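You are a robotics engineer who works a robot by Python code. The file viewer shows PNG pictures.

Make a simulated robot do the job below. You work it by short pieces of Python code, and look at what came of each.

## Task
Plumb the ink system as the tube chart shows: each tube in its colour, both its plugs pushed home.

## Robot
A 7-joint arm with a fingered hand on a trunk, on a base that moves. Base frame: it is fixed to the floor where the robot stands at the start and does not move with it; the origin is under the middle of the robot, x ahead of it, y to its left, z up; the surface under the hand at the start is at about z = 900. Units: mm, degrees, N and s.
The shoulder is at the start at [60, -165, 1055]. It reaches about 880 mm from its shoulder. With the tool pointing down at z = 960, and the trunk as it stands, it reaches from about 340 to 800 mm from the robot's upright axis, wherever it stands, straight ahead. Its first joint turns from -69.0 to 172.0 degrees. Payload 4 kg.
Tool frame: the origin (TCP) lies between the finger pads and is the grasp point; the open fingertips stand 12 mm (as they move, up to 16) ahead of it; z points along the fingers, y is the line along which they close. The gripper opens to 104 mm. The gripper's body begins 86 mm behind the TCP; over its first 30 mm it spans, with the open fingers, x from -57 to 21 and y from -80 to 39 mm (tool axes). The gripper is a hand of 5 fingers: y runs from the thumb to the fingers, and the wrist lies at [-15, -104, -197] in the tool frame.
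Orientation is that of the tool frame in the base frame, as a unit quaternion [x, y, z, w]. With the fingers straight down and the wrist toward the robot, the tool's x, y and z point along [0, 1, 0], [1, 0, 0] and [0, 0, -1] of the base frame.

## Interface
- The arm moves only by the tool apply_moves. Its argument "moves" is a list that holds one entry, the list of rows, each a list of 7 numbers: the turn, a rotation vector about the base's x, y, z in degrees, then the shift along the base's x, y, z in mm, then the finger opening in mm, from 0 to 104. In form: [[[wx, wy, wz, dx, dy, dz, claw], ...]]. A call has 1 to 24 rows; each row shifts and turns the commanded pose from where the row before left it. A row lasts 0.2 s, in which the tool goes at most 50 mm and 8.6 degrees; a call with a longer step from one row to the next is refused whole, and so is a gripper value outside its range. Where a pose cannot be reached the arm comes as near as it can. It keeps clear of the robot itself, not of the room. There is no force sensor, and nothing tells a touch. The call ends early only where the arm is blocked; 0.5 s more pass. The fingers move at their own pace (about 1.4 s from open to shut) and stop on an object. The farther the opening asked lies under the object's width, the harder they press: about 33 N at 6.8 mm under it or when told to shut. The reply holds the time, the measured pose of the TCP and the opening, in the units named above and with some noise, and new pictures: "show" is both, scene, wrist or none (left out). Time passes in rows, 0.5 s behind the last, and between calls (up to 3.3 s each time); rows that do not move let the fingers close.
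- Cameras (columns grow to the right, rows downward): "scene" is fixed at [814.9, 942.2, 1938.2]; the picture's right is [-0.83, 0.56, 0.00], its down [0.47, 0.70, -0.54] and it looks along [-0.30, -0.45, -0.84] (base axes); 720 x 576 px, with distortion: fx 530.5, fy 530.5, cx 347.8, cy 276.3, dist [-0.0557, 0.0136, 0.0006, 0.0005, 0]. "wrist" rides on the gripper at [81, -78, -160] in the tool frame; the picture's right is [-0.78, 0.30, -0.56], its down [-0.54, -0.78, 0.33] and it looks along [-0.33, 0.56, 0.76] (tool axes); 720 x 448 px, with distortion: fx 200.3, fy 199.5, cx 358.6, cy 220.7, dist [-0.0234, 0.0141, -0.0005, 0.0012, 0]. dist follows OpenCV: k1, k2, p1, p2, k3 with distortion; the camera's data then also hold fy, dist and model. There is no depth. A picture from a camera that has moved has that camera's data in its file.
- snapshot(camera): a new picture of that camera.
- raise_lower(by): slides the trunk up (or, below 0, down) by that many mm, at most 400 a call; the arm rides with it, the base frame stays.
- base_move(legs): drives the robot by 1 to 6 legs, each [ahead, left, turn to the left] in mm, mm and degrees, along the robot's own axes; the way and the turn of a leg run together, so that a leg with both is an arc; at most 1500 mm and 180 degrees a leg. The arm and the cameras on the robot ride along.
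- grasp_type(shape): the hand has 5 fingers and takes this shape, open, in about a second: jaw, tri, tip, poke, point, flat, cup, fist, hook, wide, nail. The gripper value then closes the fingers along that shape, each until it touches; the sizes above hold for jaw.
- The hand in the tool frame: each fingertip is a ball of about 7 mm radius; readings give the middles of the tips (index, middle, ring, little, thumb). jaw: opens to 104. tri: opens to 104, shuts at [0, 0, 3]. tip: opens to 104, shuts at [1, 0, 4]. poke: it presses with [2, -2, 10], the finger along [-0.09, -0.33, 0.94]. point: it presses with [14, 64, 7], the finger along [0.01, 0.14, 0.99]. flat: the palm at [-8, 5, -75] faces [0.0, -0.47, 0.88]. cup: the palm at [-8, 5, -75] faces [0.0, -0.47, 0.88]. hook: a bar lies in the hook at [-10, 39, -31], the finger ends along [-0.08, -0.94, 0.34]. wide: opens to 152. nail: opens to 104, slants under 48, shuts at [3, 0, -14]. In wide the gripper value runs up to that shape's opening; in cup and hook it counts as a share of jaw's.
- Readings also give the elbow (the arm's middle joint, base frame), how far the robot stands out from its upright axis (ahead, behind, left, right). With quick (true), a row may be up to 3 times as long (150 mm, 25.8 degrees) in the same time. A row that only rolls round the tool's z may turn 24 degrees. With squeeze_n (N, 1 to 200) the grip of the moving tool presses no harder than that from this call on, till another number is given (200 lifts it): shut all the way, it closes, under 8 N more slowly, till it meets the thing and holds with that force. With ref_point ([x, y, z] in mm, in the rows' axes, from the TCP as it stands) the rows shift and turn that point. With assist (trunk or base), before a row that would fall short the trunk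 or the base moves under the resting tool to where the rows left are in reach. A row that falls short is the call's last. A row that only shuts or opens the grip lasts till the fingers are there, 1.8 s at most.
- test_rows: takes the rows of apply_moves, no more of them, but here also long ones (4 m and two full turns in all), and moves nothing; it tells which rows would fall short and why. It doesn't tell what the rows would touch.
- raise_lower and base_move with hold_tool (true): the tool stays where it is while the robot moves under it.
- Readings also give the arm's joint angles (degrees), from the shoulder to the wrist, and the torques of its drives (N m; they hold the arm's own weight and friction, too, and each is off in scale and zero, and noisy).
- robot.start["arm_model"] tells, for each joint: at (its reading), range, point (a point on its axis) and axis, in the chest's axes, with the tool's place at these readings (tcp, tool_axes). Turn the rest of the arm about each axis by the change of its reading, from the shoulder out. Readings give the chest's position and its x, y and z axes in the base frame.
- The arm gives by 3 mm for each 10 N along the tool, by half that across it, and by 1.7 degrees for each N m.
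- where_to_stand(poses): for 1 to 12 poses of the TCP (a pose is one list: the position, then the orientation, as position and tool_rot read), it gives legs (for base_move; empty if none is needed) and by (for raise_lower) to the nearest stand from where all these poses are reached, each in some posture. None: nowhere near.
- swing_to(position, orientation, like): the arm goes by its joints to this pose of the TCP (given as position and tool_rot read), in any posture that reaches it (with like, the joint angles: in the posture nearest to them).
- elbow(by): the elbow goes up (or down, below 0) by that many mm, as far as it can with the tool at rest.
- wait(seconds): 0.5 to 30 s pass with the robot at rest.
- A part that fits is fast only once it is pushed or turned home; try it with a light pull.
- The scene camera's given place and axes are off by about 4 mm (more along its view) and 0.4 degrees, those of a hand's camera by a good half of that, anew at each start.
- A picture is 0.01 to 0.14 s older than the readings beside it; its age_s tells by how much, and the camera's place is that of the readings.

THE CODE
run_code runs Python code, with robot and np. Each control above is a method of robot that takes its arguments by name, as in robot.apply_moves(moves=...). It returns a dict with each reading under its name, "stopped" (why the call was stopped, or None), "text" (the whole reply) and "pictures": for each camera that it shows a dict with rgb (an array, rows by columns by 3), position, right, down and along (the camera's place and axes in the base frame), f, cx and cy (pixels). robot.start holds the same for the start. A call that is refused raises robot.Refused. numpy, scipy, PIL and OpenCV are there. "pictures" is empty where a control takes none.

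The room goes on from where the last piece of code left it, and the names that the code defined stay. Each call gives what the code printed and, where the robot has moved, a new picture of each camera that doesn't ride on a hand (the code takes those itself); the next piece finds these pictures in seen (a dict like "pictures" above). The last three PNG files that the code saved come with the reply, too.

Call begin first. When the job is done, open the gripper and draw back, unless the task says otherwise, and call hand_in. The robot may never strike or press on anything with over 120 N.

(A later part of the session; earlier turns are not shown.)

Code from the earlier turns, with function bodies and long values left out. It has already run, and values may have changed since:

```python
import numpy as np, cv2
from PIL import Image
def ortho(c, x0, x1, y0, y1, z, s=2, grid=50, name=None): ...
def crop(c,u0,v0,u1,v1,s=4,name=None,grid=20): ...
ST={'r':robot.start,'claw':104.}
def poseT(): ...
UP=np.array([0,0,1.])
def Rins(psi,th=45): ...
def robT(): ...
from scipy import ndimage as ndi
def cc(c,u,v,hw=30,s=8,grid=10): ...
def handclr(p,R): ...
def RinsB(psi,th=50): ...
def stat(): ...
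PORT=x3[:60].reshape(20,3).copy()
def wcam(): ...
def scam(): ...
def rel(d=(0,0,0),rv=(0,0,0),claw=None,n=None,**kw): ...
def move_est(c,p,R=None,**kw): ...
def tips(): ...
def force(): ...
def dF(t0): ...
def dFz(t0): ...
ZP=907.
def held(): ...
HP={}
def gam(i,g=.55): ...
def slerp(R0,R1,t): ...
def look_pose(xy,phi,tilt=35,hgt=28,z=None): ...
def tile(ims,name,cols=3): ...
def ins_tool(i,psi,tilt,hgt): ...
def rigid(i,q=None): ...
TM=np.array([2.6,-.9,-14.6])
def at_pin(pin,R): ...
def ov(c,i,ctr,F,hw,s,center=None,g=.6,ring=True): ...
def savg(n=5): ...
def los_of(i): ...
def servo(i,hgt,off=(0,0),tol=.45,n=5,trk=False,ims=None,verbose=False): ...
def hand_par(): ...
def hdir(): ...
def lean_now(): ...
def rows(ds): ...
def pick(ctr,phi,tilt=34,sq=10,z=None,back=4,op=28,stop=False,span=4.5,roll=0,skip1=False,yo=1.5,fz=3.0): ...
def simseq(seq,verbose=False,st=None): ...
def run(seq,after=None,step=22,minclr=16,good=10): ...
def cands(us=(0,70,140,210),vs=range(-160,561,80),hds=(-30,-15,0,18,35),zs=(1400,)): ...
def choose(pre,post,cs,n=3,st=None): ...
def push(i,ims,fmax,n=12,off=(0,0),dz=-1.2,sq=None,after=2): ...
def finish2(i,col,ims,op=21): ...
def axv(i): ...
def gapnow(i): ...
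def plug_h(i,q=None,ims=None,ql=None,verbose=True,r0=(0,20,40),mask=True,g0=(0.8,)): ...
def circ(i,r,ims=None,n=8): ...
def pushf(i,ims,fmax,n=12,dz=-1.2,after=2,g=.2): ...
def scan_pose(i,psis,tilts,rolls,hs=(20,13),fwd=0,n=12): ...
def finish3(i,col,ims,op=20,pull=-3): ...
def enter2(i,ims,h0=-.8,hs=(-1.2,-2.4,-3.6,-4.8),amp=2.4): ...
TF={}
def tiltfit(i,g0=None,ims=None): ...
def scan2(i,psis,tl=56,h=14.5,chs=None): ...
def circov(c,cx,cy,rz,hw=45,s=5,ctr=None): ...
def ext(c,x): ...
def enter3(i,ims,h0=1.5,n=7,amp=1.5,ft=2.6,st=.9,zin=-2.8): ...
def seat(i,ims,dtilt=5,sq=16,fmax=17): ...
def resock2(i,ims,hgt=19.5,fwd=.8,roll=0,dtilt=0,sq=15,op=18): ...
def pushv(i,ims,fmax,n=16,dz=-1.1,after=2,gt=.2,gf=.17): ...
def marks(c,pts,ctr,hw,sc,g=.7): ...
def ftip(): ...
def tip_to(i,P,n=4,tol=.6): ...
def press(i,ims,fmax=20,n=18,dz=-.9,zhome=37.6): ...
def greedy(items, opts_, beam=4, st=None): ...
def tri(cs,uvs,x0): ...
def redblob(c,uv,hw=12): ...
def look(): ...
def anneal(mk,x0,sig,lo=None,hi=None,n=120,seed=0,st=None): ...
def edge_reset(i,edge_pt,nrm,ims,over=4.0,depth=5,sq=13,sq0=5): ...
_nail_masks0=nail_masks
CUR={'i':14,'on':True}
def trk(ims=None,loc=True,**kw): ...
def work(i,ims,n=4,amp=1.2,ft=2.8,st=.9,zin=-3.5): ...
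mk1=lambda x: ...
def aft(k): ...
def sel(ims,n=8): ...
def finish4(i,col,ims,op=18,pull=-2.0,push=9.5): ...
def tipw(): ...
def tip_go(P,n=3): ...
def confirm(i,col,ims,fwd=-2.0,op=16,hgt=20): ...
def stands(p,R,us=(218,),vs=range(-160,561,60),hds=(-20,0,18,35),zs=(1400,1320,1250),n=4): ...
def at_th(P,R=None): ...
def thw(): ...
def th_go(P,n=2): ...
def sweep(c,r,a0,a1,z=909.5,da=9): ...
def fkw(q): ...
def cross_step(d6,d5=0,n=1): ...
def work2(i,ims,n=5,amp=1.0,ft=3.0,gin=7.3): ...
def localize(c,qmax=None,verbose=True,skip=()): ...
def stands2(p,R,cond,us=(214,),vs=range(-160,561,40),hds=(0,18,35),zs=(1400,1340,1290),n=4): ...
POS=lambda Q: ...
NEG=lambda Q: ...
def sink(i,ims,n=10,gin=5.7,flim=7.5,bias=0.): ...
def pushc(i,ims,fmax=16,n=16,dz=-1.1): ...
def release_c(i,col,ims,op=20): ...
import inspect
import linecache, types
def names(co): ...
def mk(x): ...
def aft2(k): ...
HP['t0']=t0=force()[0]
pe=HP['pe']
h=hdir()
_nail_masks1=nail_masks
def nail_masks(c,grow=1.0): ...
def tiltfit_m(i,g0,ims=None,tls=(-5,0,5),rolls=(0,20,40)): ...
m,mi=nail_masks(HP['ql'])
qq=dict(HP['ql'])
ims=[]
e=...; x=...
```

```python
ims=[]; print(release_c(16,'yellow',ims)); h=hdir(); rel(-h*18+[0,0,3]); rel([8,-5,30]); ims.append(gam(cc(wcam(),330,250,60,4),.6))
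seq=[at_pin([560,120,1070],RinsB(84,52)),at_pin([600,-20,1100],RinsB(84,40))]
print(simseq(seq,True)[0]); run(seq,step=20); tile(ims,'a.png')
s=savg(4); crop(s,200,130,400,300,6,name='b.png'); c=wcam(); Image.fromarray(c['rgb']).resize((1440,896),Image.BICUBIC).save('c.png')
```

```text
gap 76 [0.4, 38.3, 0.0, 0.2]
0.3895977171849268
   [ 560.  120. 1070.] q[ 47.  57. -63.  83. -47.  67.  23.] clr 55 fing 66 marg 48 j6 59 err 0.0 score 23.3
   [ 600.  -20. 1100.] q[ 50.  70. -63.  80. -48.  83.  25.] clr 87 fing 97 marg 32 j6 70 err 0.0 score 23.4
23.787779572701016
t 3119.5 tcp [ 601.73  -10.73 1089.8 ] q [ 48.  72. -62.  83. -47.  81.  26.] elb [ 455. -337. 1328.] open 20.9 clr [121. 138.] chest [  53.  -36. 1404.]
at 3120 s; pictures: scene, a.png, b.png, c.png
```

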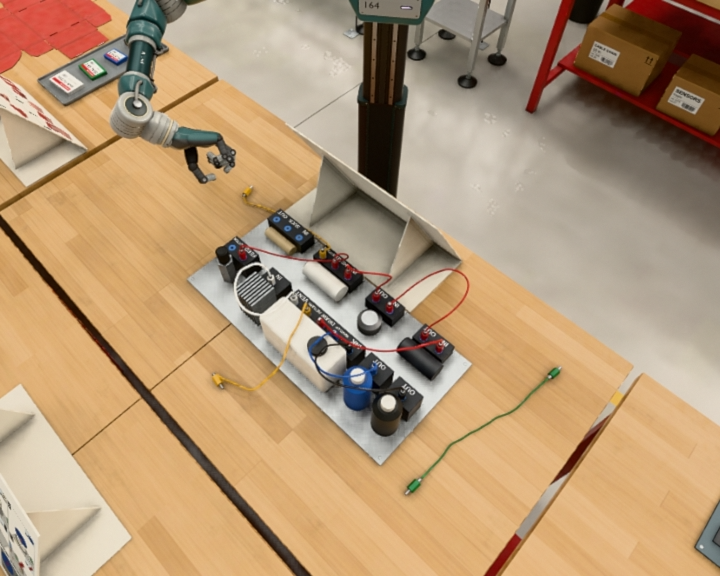

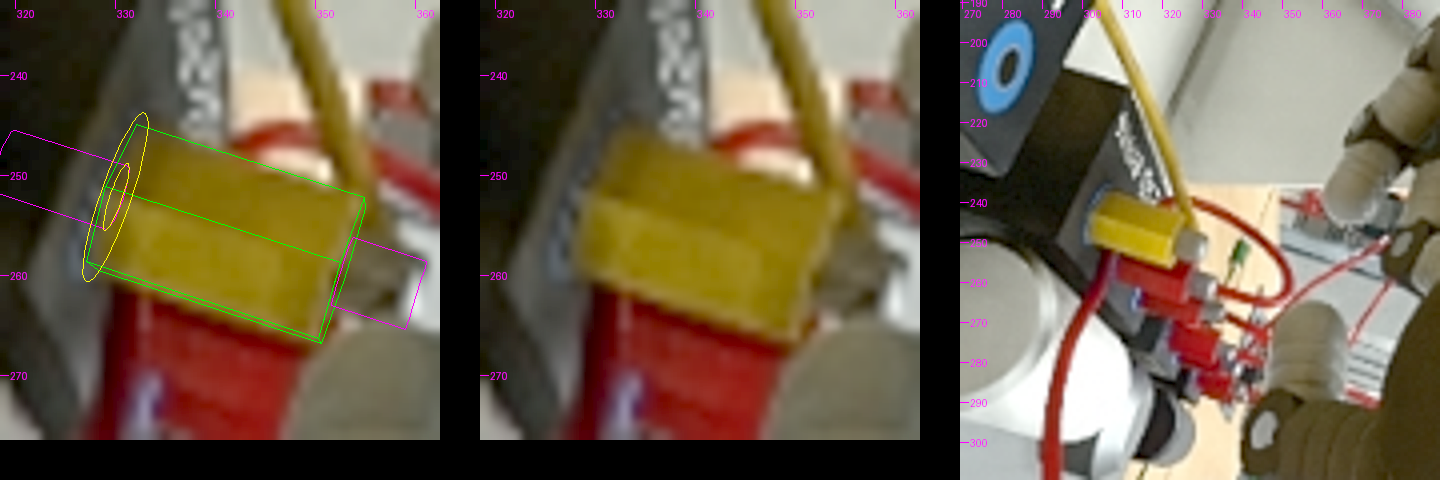

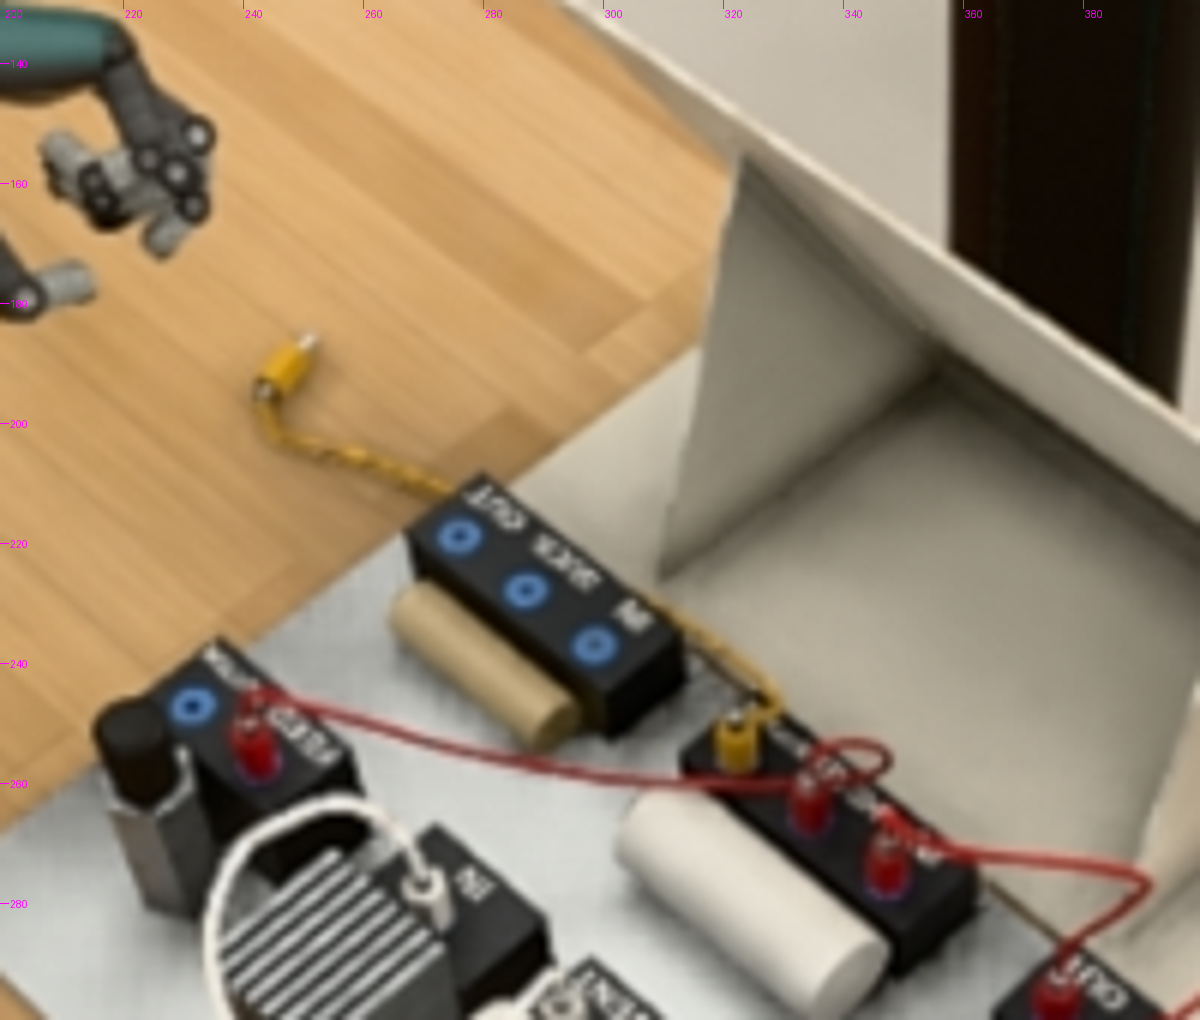

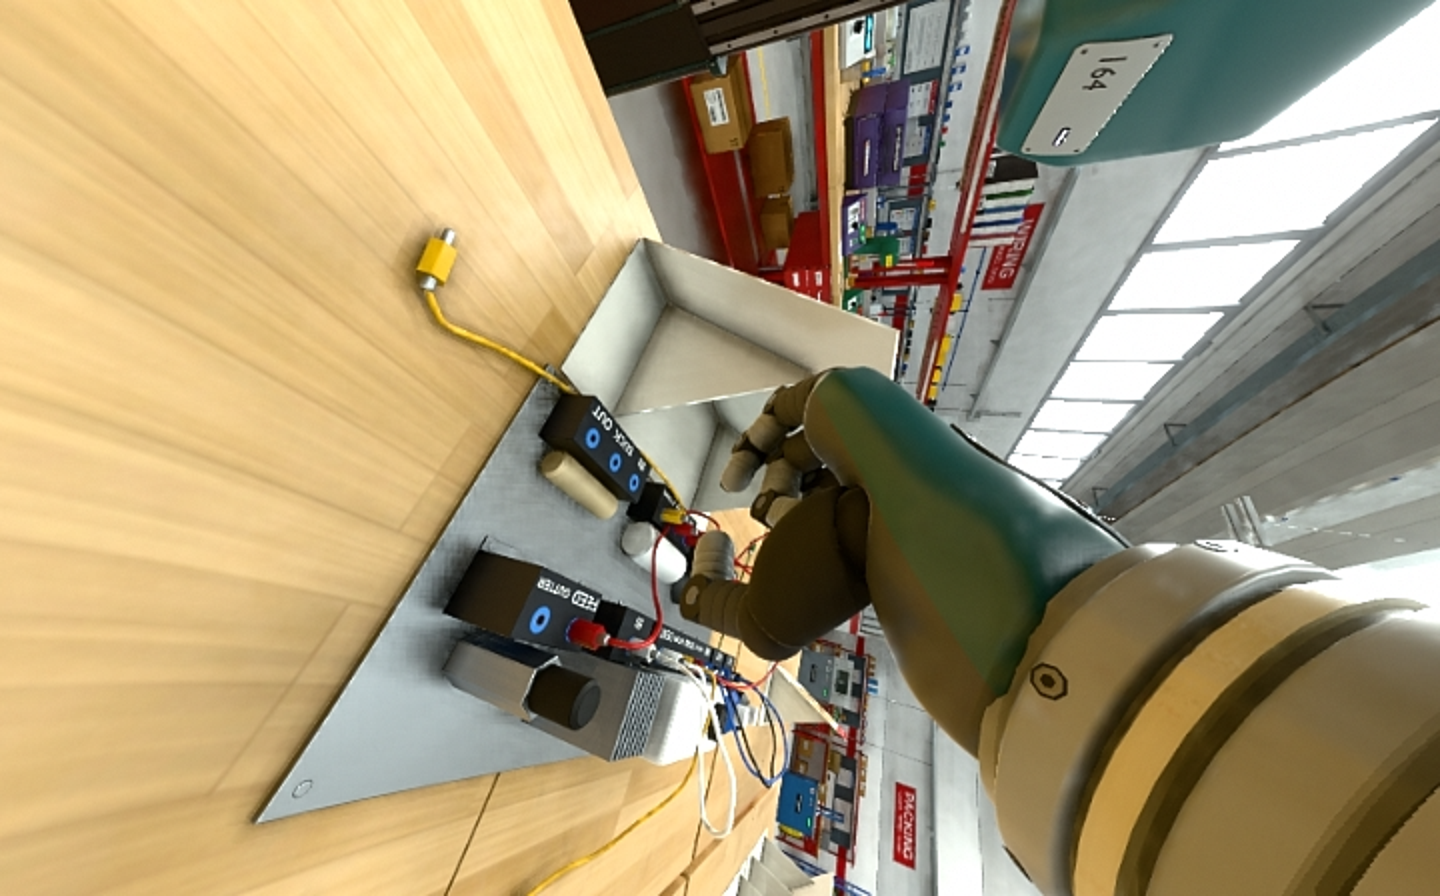

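```python
tile([ortho(s,420,580,-170,-10,907,s=5,grid=20),ortho(c,420,580,-170,-10,907,s=5,grid=20)],'or.png',2)
```

```text
at 3120 s; pictures: or.png
```

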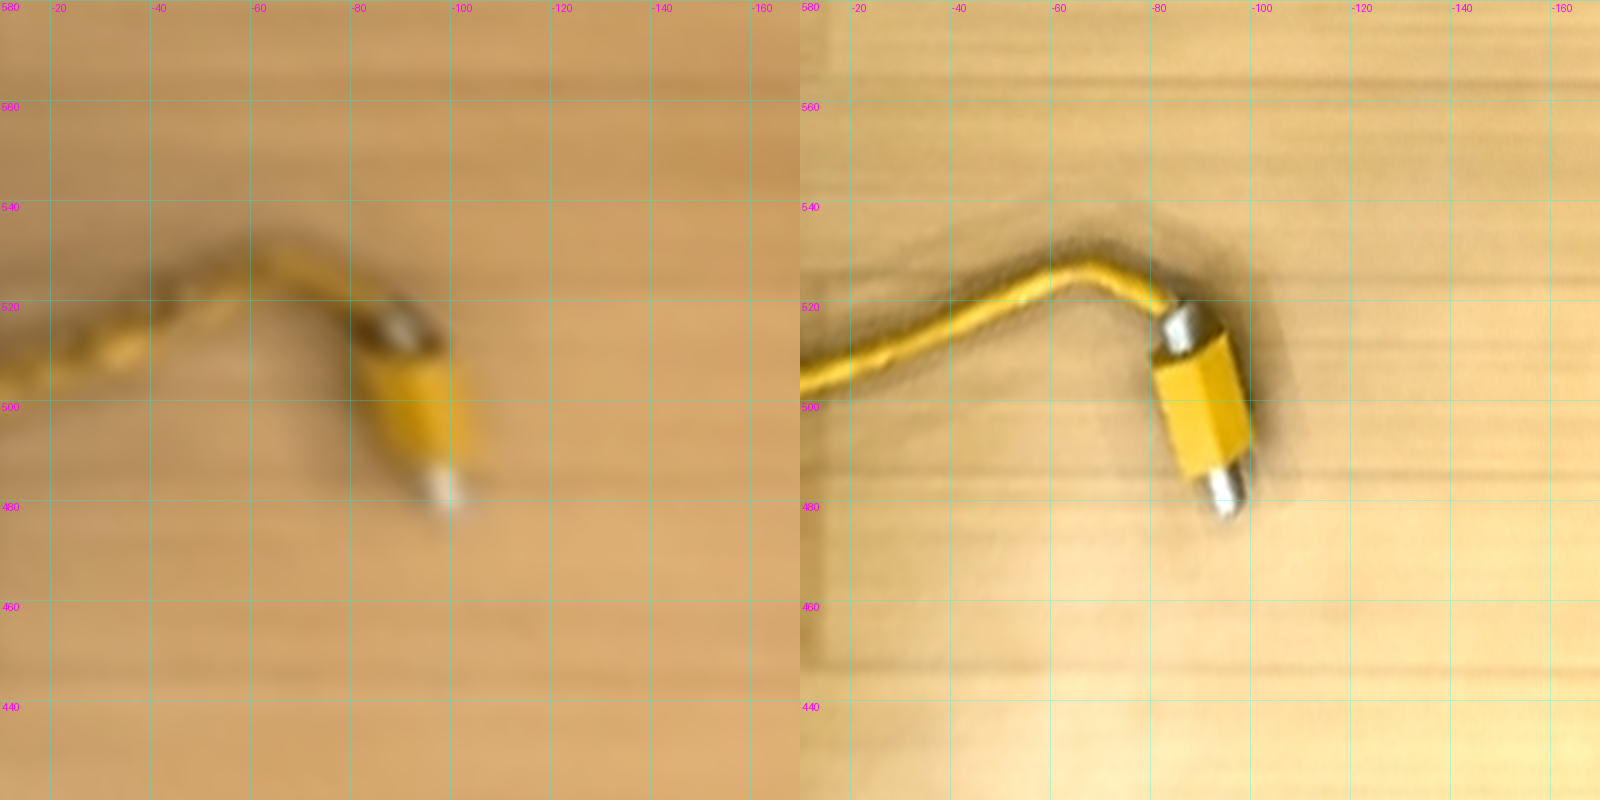

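```python
p,R=look_pose((498,-91),-165,33); print(p)
o=stands2(p,R,POS,us=(50,100,150,210),vs=(-165,-100,-30,40,120),hds=(-35,-15,0,15,35),zs=(1400,1340,1300),n=12)
print(robT(),ST['r']['joint angles'])
```

```text
[ 499.35 -103.99  921.86]
   s 57 (100, -100, 35, 1400) [ 41.  65. -82.  85. -52.  59. 112.] clr 131
   s 56 (100, -30, 35, 1400) [ 40.  72. -86.  85. -46.  61. 102.] clr 131
   s 55 (100, -165, 35, 1400) [ 46.  57. -84.  83. -54.  58. 119.] clr 131
   s 54 (150, 40, 35, 1400) [ 27.  81. -81.  92. -43.  57.  94.] clr 131
   s 54 (50, -165, 35, 1400) [ 53.  53. -91.  71. -47.  63. 112.] clr 131
   s 54 (150, 120, 35, 1400) [ -8.  84. -49.  85. -40.  63.  82.] clr 131
   s 53 (50, -165, 35, 1340) [ 61.  59. -94.  81. -46.  63. 119.] clr 131
   s 52 (100, 40, 35, 1400) [ 32.  77. -81.  82. -43.  65.  93.] clr 131
   s 52 (50, -100, 35, 1400) [ 51.  61. -91.  73. -45.  65. 106.] clr 131
   s 52 (100, -30, 35, 1340) [ 46.  79. -86.  94. -47.  63. 109.] clr 131
   s 52 (150, -100, 15, 1400) [ 51.  45. -89.  85. -63.  63. 122.] clr 131
   s 52 (100, -100, 35, 1340) [ 47.  71. -82.  94. -52.  61. 119.] clr 131
(np.float64(42.19389780345525), np.float64(-32.74011283046494), 34.900000000000006) [47.9, 72.1, -61.5, 83.4, -47.4, 80.9, 25.7]
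at 3120 s; pictures: none, as the robot has not moved
```

```python
CUR.update(i=-1,col='yellow',tube=True)
lp=look_pose((498,-91),-165,34); p_,R_=poseT()
seq=[at_pin([540,-100,1060],slerp(R_,lp[1],.6)),(lp[0]+[0,0,50],lp[1]),lp]
print(simseq(seq,True)[0]); rel(claw=40,n=1); run(seq,step=20); rel()
ok=pick(np.array([498,-91,ZP]),-165,tilt=34,roll=0,yo=0,fz=4.5,back=3.5); print(ok); stat()
Rq=poseT()[1]; R17=RinsB(88,57)
def mk(x): return [at_pin([505,-80,970],Rq),at_pin([530,-50,1060],slerp(Rins(-100,34),RinsB(85,56),.2)),at_pin([570,20,1150],slerp(Rins(-100,34),RinsB(85,56),.6)),at_pin([600,140,1130],RinsB(88,45)),at_pin([590,170,1050],RinsB(88,50)),at_pin([545,140,1010],R17),at_pin([528,134,990],R17)]
print(simseq(mk(0),True)[0])
```

```text
[ 540. -100. 1060.] q[ 46.  78. -70.  86. -47.  78.  76.] clr 114 fing 140 marg 33 j6 78 err 0.0 score 23.4
   [ 506. -103.  985.] q[ 43.  70. -77.  78. -48.  74. 107.] clr 125 fing 78 marg 38 j6 74 err 0.3 score 23.2
   [ 506. -103.  935.] q[ 40.  64. -78.  69. -48.  73. 101.] clr 79 fing 28 marg 42 j6 73 err 0.0 score 23.5
23.653039869156355
t 3126.0 tcp [ 498.07 -104.5   922.  ] q [ 40.  67. -80.  73. -48.  70. 102.] elb [ 452. -324. 1289.] open 40.6 clr [80. 28.] chest [  53.  -36. 1401.]
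fit1 [ 502.11  -93.41 -165.03   -1.56] 8.9
fit2 [ 502.24  -93.06 -164.57   -0.06] 7.6
touch [0.4 1.3 0.9 1.2 4.4 6.9] pin [505.79 -92.31 908.04]
fit3 [ 500.21  -94.12 -163.31   -0.94] 7.1 in tool [  5.93  -0.64 -10.49]
(10.3, [2.4, 11.1, -14.2], [3.0, -14.4, -15.2])
(9.4, [3.5, 10.8, -12.8], [3.0, -14.4, -15.2])
  fit2 [(56, -5.0, 58), (52, -2.5, 54), (48, 0.0, 55), (44, 2.5, 62), (40, 5.0, 74), (36, 7.5, 90)]
  grip: along 3.5 shallow -0.1 theta 50.6 yaw -1.1 off flats 19
     tip [22.98 -2.22  1.91]
True
t 3136.1 tcp [497.5  -94.45 904.8 ] q [ 40.  64. -80.  70. -48.  69. 102.] elb [ 451. -312. 1273.] open 9.4 clr [62. 11.] chest [  53.  -36. 1401.]
   [505. -80. 970.] q[ 44.  67. -79.  76. -49.  72. 108.] clr 88 fing 36 marg 43 j6 71 err 0.0 score 23.5
   [ 530.  -50. 1060.] q[ 62.  59. -80.  86. -72. 101.  76.] clr 78 fing 69 marg 14 j6 75 err 0.0 score 17.6
   [ 570.   20. 1150.] q[ 64.  65. -67.  88. -59.  91.  57.] clr 64 fing 140 marg 15 j6 91 err 0.0 score 19.4
   [ 600.  140. 1130.] q[ 59.  51. -62.  73. -53.  82.  34.] clr 76 fing 130 marg 27 j6 82 err 0.0 score 23.3
   [ 590.  170. 1050.] q[ 52.  44. -62.  65. -53.  76.  22.] clr 96 fing 70 marg 36 j6 76 err 0.0 score 23.4
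   [ 545.  140. 1010.] q[ 40.  49. -59.  74. -49.  69.  11.] clr 46 fing 58 marg 43 j6 69 err 0.0 score 22.1
   [528. 134. 990.] q[ 37.  50. -59.  75. -49.  67.  10.] clr 23 fing 38 marg 48 j6 67 err 0.0 score 11.7
12.089473460129131
at 3136 s; pictures: scene, pk.png
```

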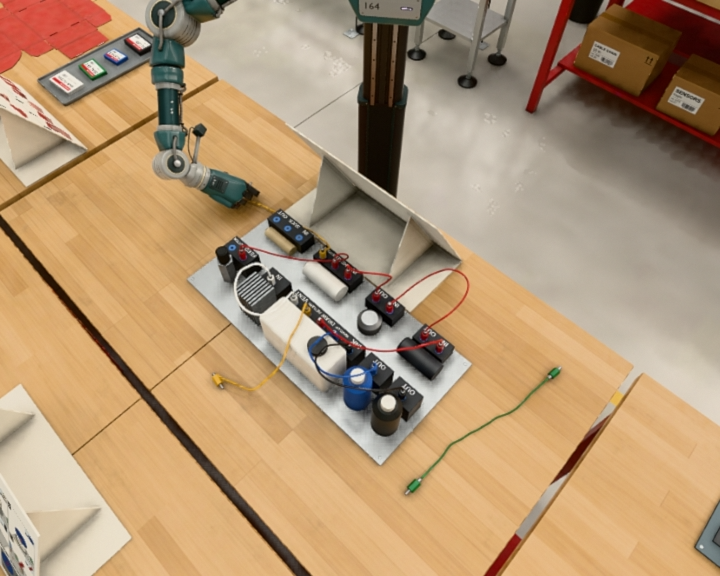

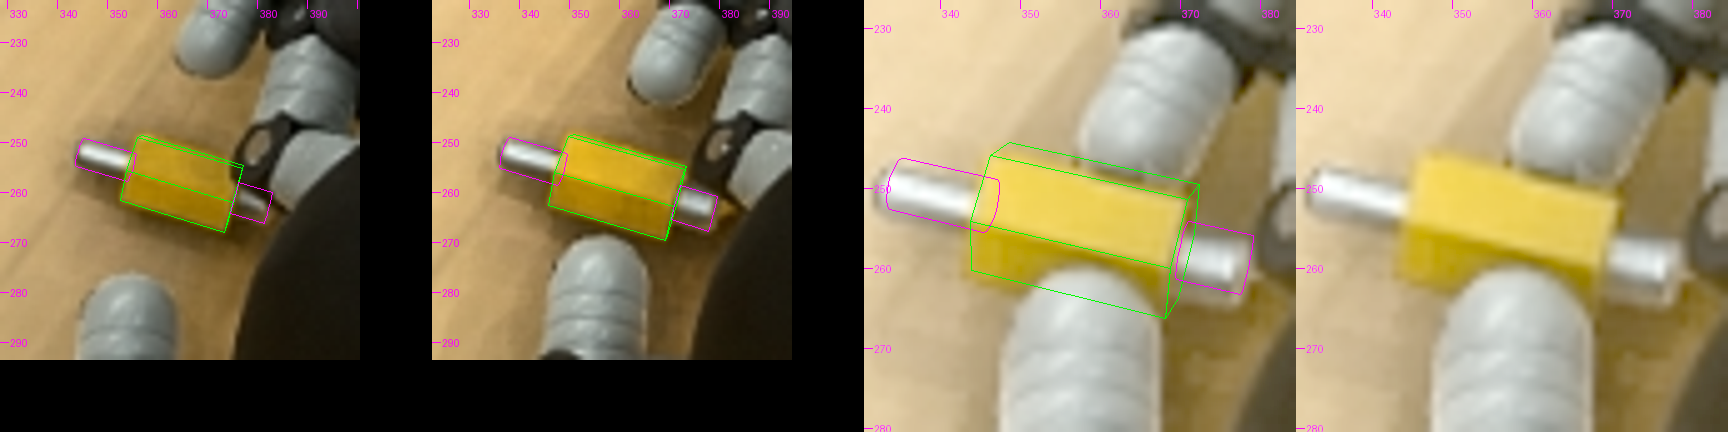

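```python
rel(claw=0,squeeze_n=11,n=1); ims=[]; sims=[]
def aft2(k):
    if k>=2: ims.append(gam(cc(wcam(),330,255,80,3),.7)); sims.append(crop(scam(),220,150,380,310,3))
    return held()
CUR.update(i=17,col='yellow')
run(mk(0)[:-1],aft2,step=20,minclr=14,good=8); tile(ims+sims,'a.png',4); ims=[]; q=trk(ims); tile(ims,'b.png')
```

```text
t 3149.4 tcp [ 545.15  153.18 1003.8 ] q [ 39.  50. -58.  77. -49.  68.  13.] elb [ 458. -251. 1228.] open 8.8 clr [45. 59.] chest [  53.  -36. 1401.]
  fit2 [(64, -5.0, 169), (58, -2.5, 176), (53, 0.0, 182), (48, 2.5, 189), (43, 5.0, 192), (39, 7.5, 193)]
  grip: along 5.4 shallow 1.5 theta 62.0 yaw -3.8 off flats 16
     tip [26.64 -3.32 -0.02]
at 3149 s; pictures: scene, a.png, b.png
```

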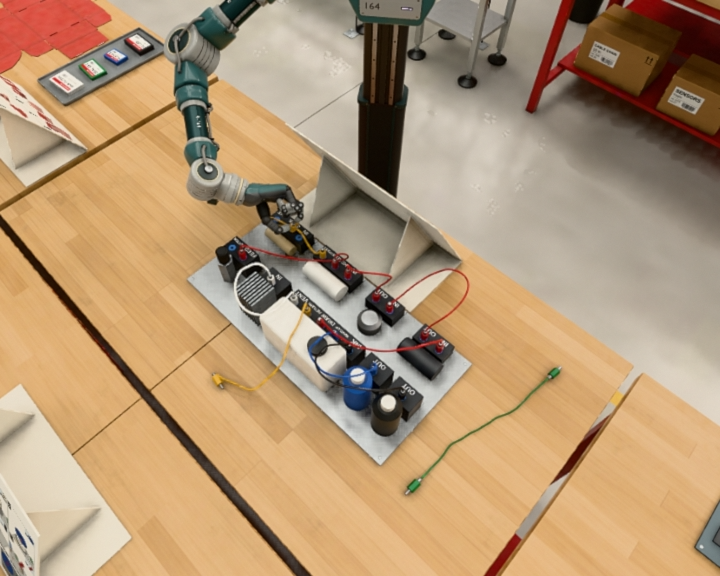

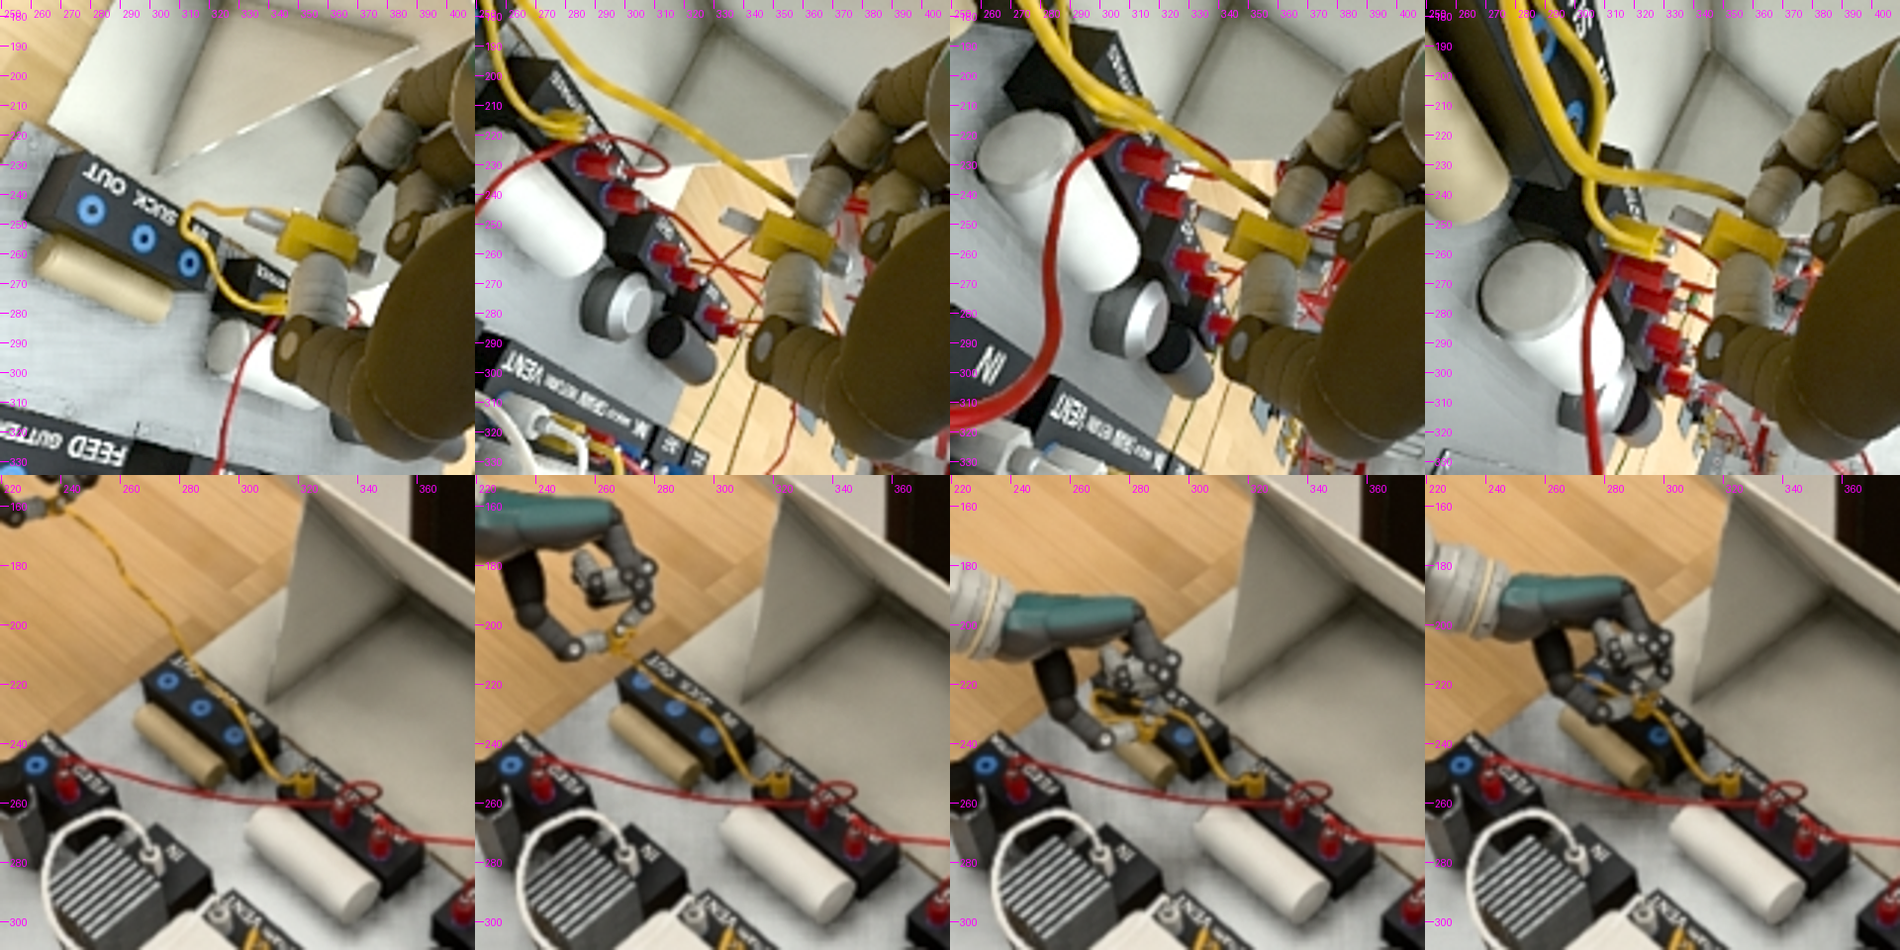

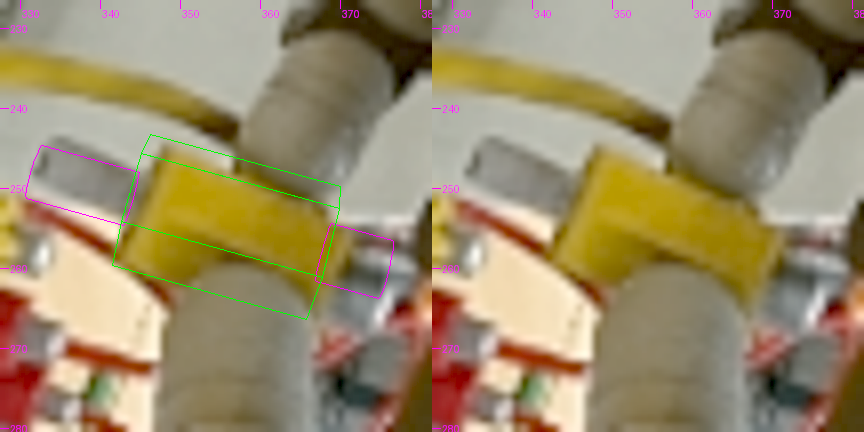

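```python
Ra=RinsB(88,38)
def mk(x): return [at_pin([575,160,1120],RinsB(88,42)),at_pin([575,240,1275],Ra),at_pin([600,320,1170],Ra),at_pin([605,300,1090],RinsB(84,42)),at_pin([580,200,1040],RinsB(86,50)),at_pin([540,140,1005],R17)]
sc=simseq(mk(0),True)[0]
ims=[]; sims=[]
def aft2(k):
    if k>=1: ims.append(gam(cc(wcam(),330,255,80,3),.7)); sims.append(crop(scam(),240,170,400,330,3))
    return held()
if sc>8:
    run(mk(0),aft2,step=26,minclr=14,good=8); tile(ims+sims,'a.png',5); ims=[]; x0=hand_par(); x0[2]=78; x0[3]=0; x0[1]+=2; q=trk(ims,x0=x0); tile(ims,'b.png')
```

```text
[ 575.  160. 1120.] q[ 59.  49. -63.  77. -57.  79.  39.] clr 62 fing 81 marg 36 j6 71 err 0.0 score 23.3
   [ 575.  240. 1275.] q[ 78.  37. -63.  70. -57.  88.  58.] clr 75 fing 162 marg 27 j6 80 err 0.0 score 23.3
   [ 600.  320. 1170.] q[ 75.  20. -67.  43. -62.  86.  42.] clr 103 fing 169 marg 28 j6 86 err 0.0 score 23.3
   [ 605.  300. 1090.] q[ 66.  24. -66.  46. -61.  78.  36.] clr 88 fing 91 marg 32 j6 78 err 0.0 score 23.4
   [ 580.  200. 1040.] q[ 51.  40. -61.  65. -56.  73.  25.] clr 77 fing 60 marg 39 j6 73 err 0.0 score 23.4
   [ 540.  140. 1005.] q[ 38.  49. -56.  74. -51.  70.  12.] clr 40 fing 53 marg 44 j6 70 err 0.0 score 19.3
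t 3162.0 tcp [ 539.91  154.53 1000.1 ] q [ 38.  50. -57.  77. -50.  68.  13.] elb [ 455. -248. 1219.] open 8.0 clr [40. 56.] chest [  52.  -35. 1401.]
  fit2 [(84, -5.0, 112), (79, -2.5, 105), (75, 0.0, 103), (72, 2.5, 108), (64, 5.0, 125), (58, 7.5, 126)]
  grip: along 3.4 shallow 6.3 theta 75.9 yaw -0.1 off flats 30
     tip [26.32 -1.89 -1.89]
at 3162 s; pictures: scene, a.png, b.png
```

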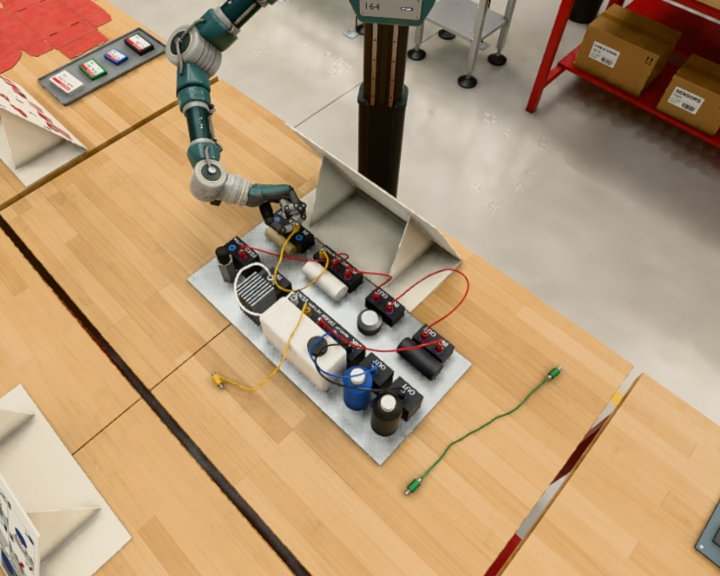

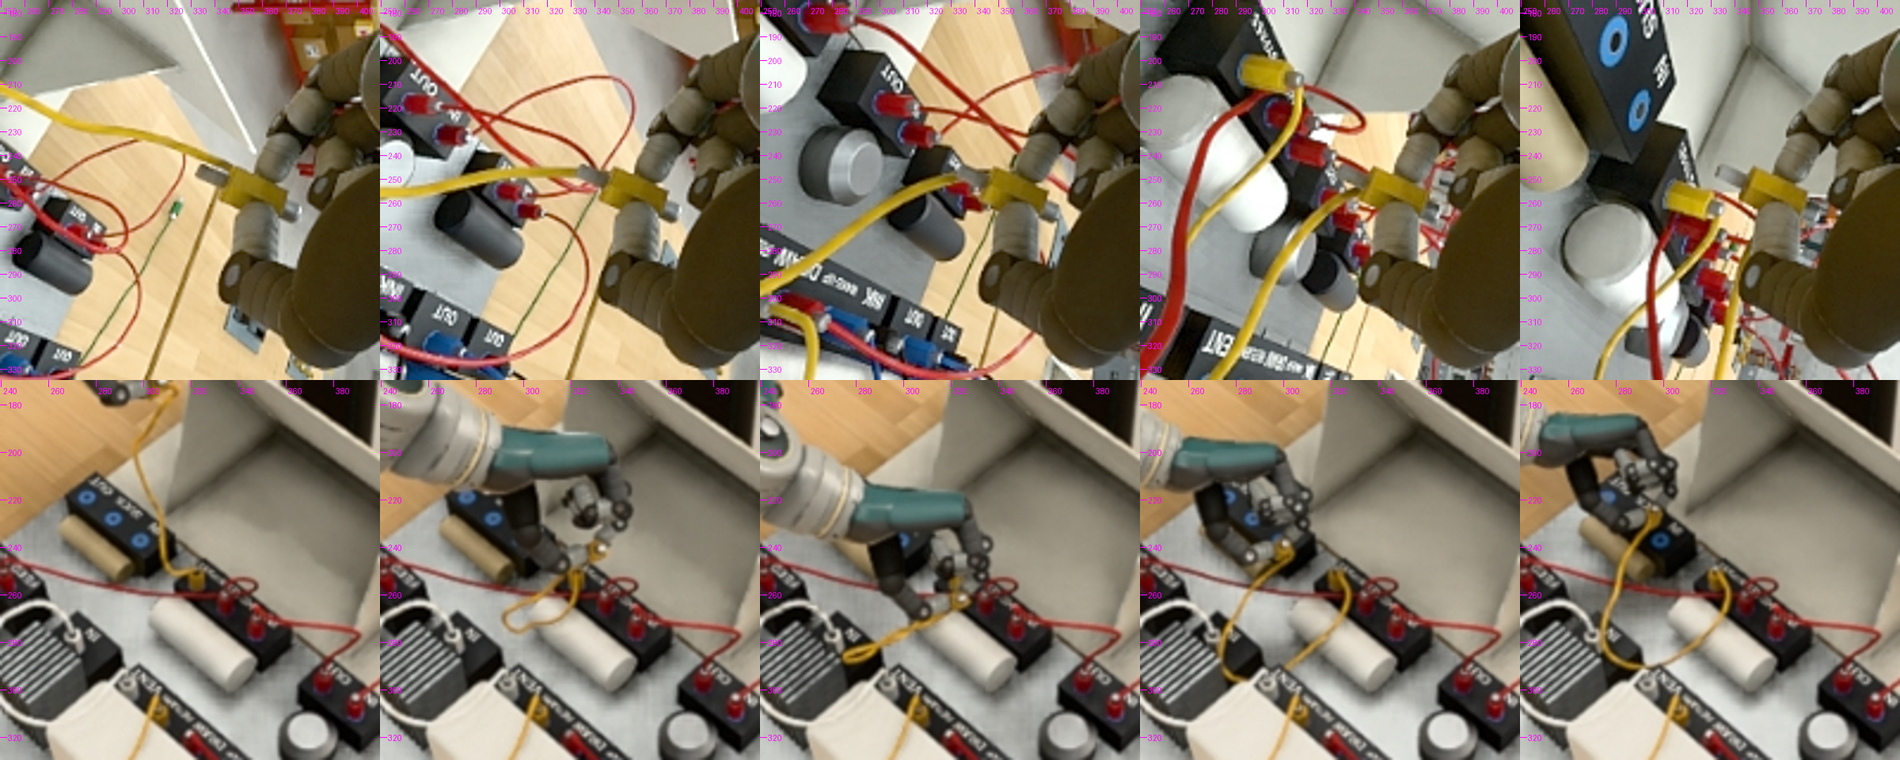

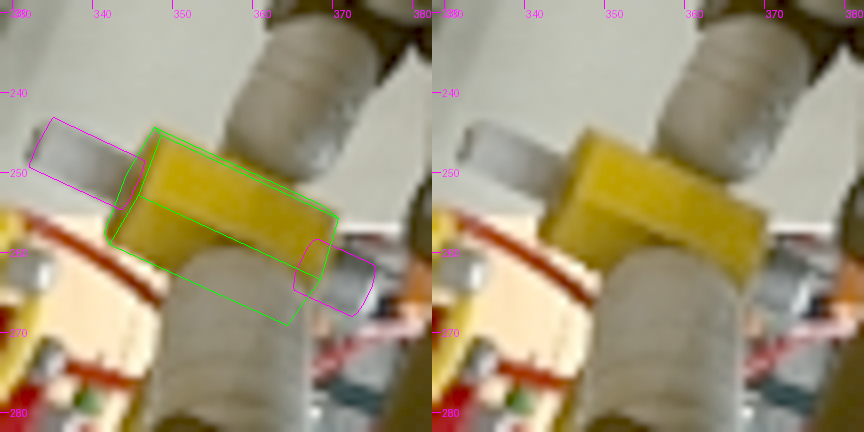

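```python
ims=[]; p1,R1=ins_tool(17,88,61,14); print(handclr(p1-[0,0,14],R1)[0][17:].round(),handclr(p1-[0,0,14],R1)[1].min())
move_est(q,p1,R1); rel(); q=trk(ims); print(rigid(17),lean_now())
h=hdir(); y=np.cross(UP,h); servo(17,5,.6*h[:2],tol=.8,n=4); q=trk(ims); print(rigid(17),lean_now(),tips())
ims.append(ov(HP['ql'],17,HP['p']+HP['R']@HP['c'],HP['R']@HP['F'],24,9,g=.55)); s=savg(6); ims.append(ov(s,17,HP['p']+HP['R']@HP['c'],HP['R']@HP['F'],14,15,center=PORT[17]+12*UP,g=.7)); tile(ims,'a.png',3)
```

```text
[52. 60. 63. 68. 60. 52. 64.] 15.832202434447357
  fit2 [(83, -5.0, 84), (78, -2.5, 78), (74, 0.0, 74), (70, 2.5, 79), (64, 5.0, 99), (57, 7.5, 97)]
  grip: along 3.6 shallow 6.2 theta 74.6 yaw 0.0 off flats 30
     tip [26.27 -1.85 -1.46]
[ 0.52  0.01 13.  ] 13.395472391037421
  fit2 [(84, -5.0, 93), (78, -2.5, 86), (74, 0.0, 82), (70, 2.5, 89), (63, 5.0, 113), (57, 7.5, 110)]
  grip: along 3.6 shallow 6.2 theta 75.0 yaw -0.2 off flats 29
     tip [26.28 -1.93 -1.63]
[0.47 0.89 4.39] 13.853538521911503 (8.0, [3.8, 10.4, -13.1], [3.0, -14.1, -15.6])
at 3166 s; pictures: scene, a.png
```

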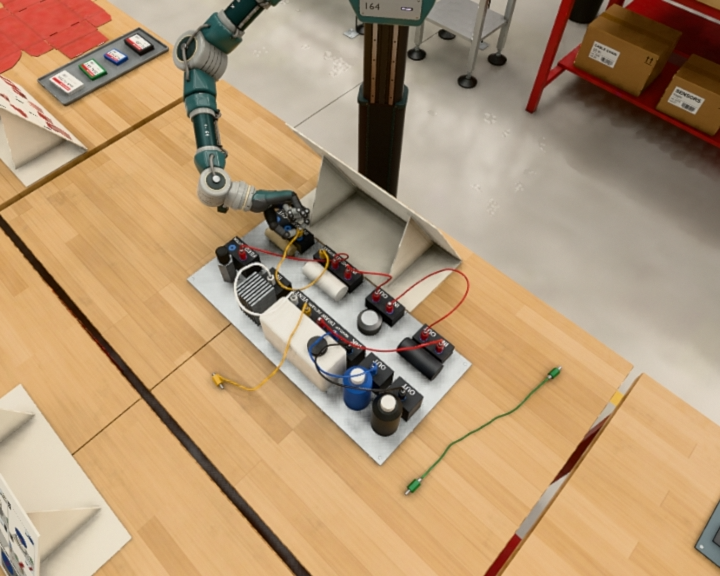

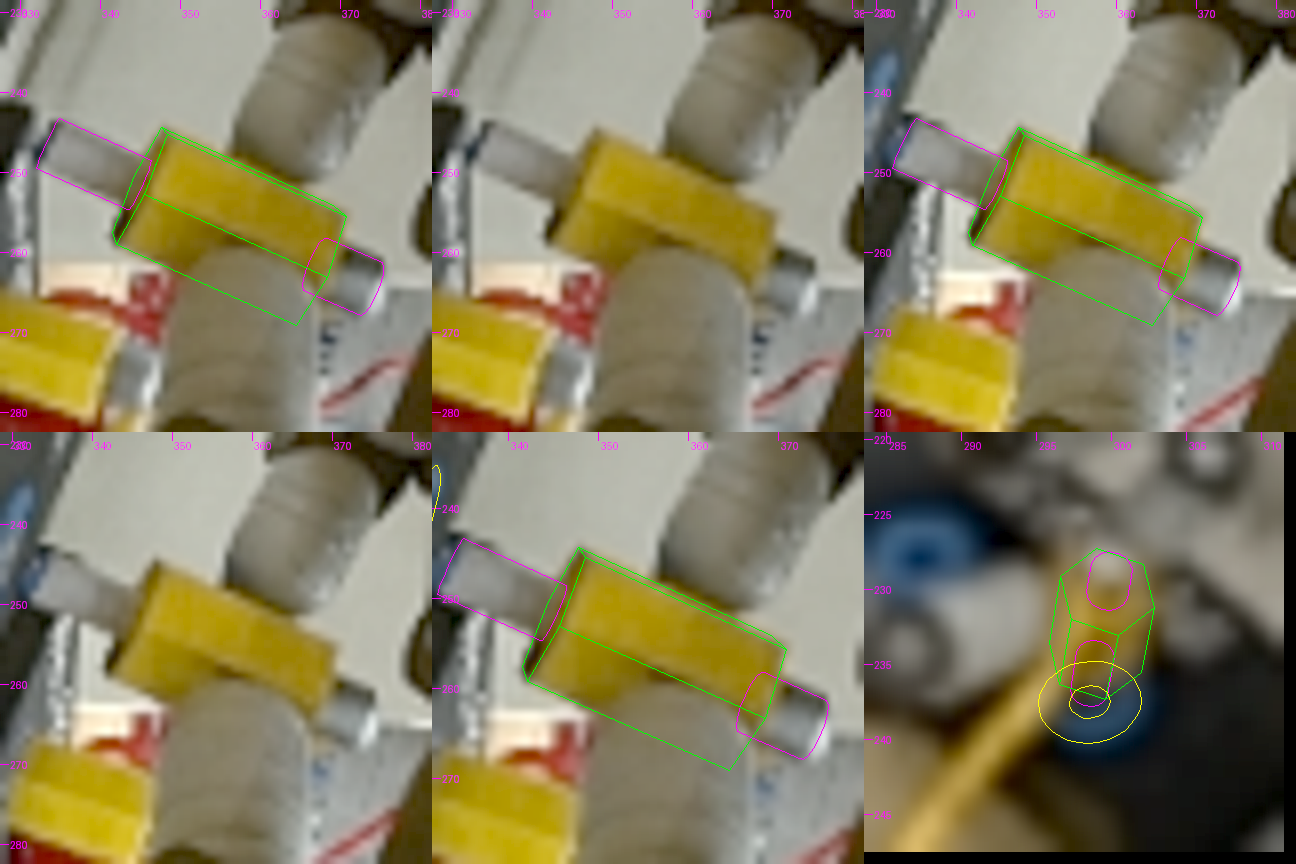

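```python
ims=[]; rel(claw=0,squeeze_n=8,n=1); rel(.6*h+[0,0,-1.5]); HP['t0']=t0=force()[0]; d=rigid(17); print(d)
for k in range(7):
    rel(np.r_[np.clip((1.4*h-d)[:2]*.5,-.6,.6),-1.1] if d[2]>1.5 else [0,0,-1.1]); d=rigid(17); f=dFz(t0); print('h %.1f y %.1f z %.1f F %.1f'%(d@h,d@y,d[2],f),dF(t0).round(1),tips())
    if f>2.0 and d[2]<.8: break
ims.append(ov(HP['ql'],17,HP['p']+HP['R']@HP['c'],None,22,9,center=PORT[17]+14*UP,g=.55))
def drawup(i,ims,n=7,st=1.0,g0=9.5):
    h=hdir(); y=np.cross(UP,h); t0=HP['t0']; f=dFz(t0)
    for k in range(n):
        dz=np.clip((f-4.2)*.6,-.35,.8)
        rows([-.5*st*h+dz*UP+.5*y,-.5*st*h-1.0*y,.5*y]); d=rigid(i); f=dFz(t0); x,e=tiltfit_m(i,g0,None,tls=(-4,2),rolls=(10,40)); g0=x[0]
        print('h %.1f y %.1f z %.1f F %.1f'%(d@h,d@y,d[2],f),dF(t0).round(1),tips(),x.round(1),round(e)); ims.append(gam(cc(HP['ql'],351,253,22,9),.55))
        if ST['r']['opening']<3.8 or x[0]<7.3: break
drawup(17,ims,n=5); s=savg(6); ims.append(gam(cc(s,299,233,14,14,grid=5),.7)); tile(ims,'a.png',4)
```

```text
[-0.23  1.55  2.72]
h 1.9 y 0.6 z 1.8 F -0.5 [ 0.  -0.1 -0.4] (7.0, [3.3, 10.8, -12.3], [3.0, -14.1, -15.6])
h 1.6 y -0.3 z 1.4 F -0.7 [ 0.  -0.2 -0.6] (7.0, [3.3, 10.8, -12.3], [3.0, -14.1, -15.6])
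h 1.5 y -0.9 z 1.0 F -0.2 [-0.3  0.3 -0.3] (7.0, [3.3, 10.8, -12.3], [3.0, -14.1, -15.6])
h 1.3 y -0.9 z -0.7 F 0.6 [-0.6 -0.   0.7] (7.0, [3.3, 10.8, -12.3], [3.0, -14.1, -15.6])
h 1.8 y -0.1 z -1.9 F 2.7 [-0.2 -0.   2.7] (7.0, [3.3, 10.8, -12.3], [3.0, -14.1, -15.6])
h 1.4 y 0.1 z -2.2 F 2.8 [-1.8  1.7  2.2] (6.7, [4.4, 9.7, -12.1], [2.5, -13.7, -15.5]) [ 9.8 -6.5 11.5 56.3 -0. ] 84
h 0.3 y -0.6 z -2.0 F 2.8 [-1.4  2.4  1.8] (6.0, [4.4, 9.7, -12.1], [2.5, -13.7, -15.5]) [ 9.8 -6.9 12.2 -2.  -0.1] 78
h -0.9 y -0.7 z -2.5 F 3.2 [-1.3  2.7  2. ] (5.9, [4.4, 9.7, -12.1], [2.5, -13.7, -15.5]) [ 9.7 -5.7  9.3 58.9 -0.3] 78
h -1.5 y -0.6 z -3.0 F 0.9 [-0.4  2.1 -0.2] (6.2, [4.4, 9.7, -12.1], [2.5, -13.7, -15.5]) [ 8.8 -5.5  6.7 59.1 -0. ] 89
h -1.9 y -0.5 z -3.0 F 2.1 [-0.7  3.3  0.5] (6.2, [4.4, 9.7, -12.1], [2.5, -13.7, -15.5]) [ 8.9 -5.   6.5 -0.9 -0. ] 71
at 3173 s; pictures: scene, a.png
```

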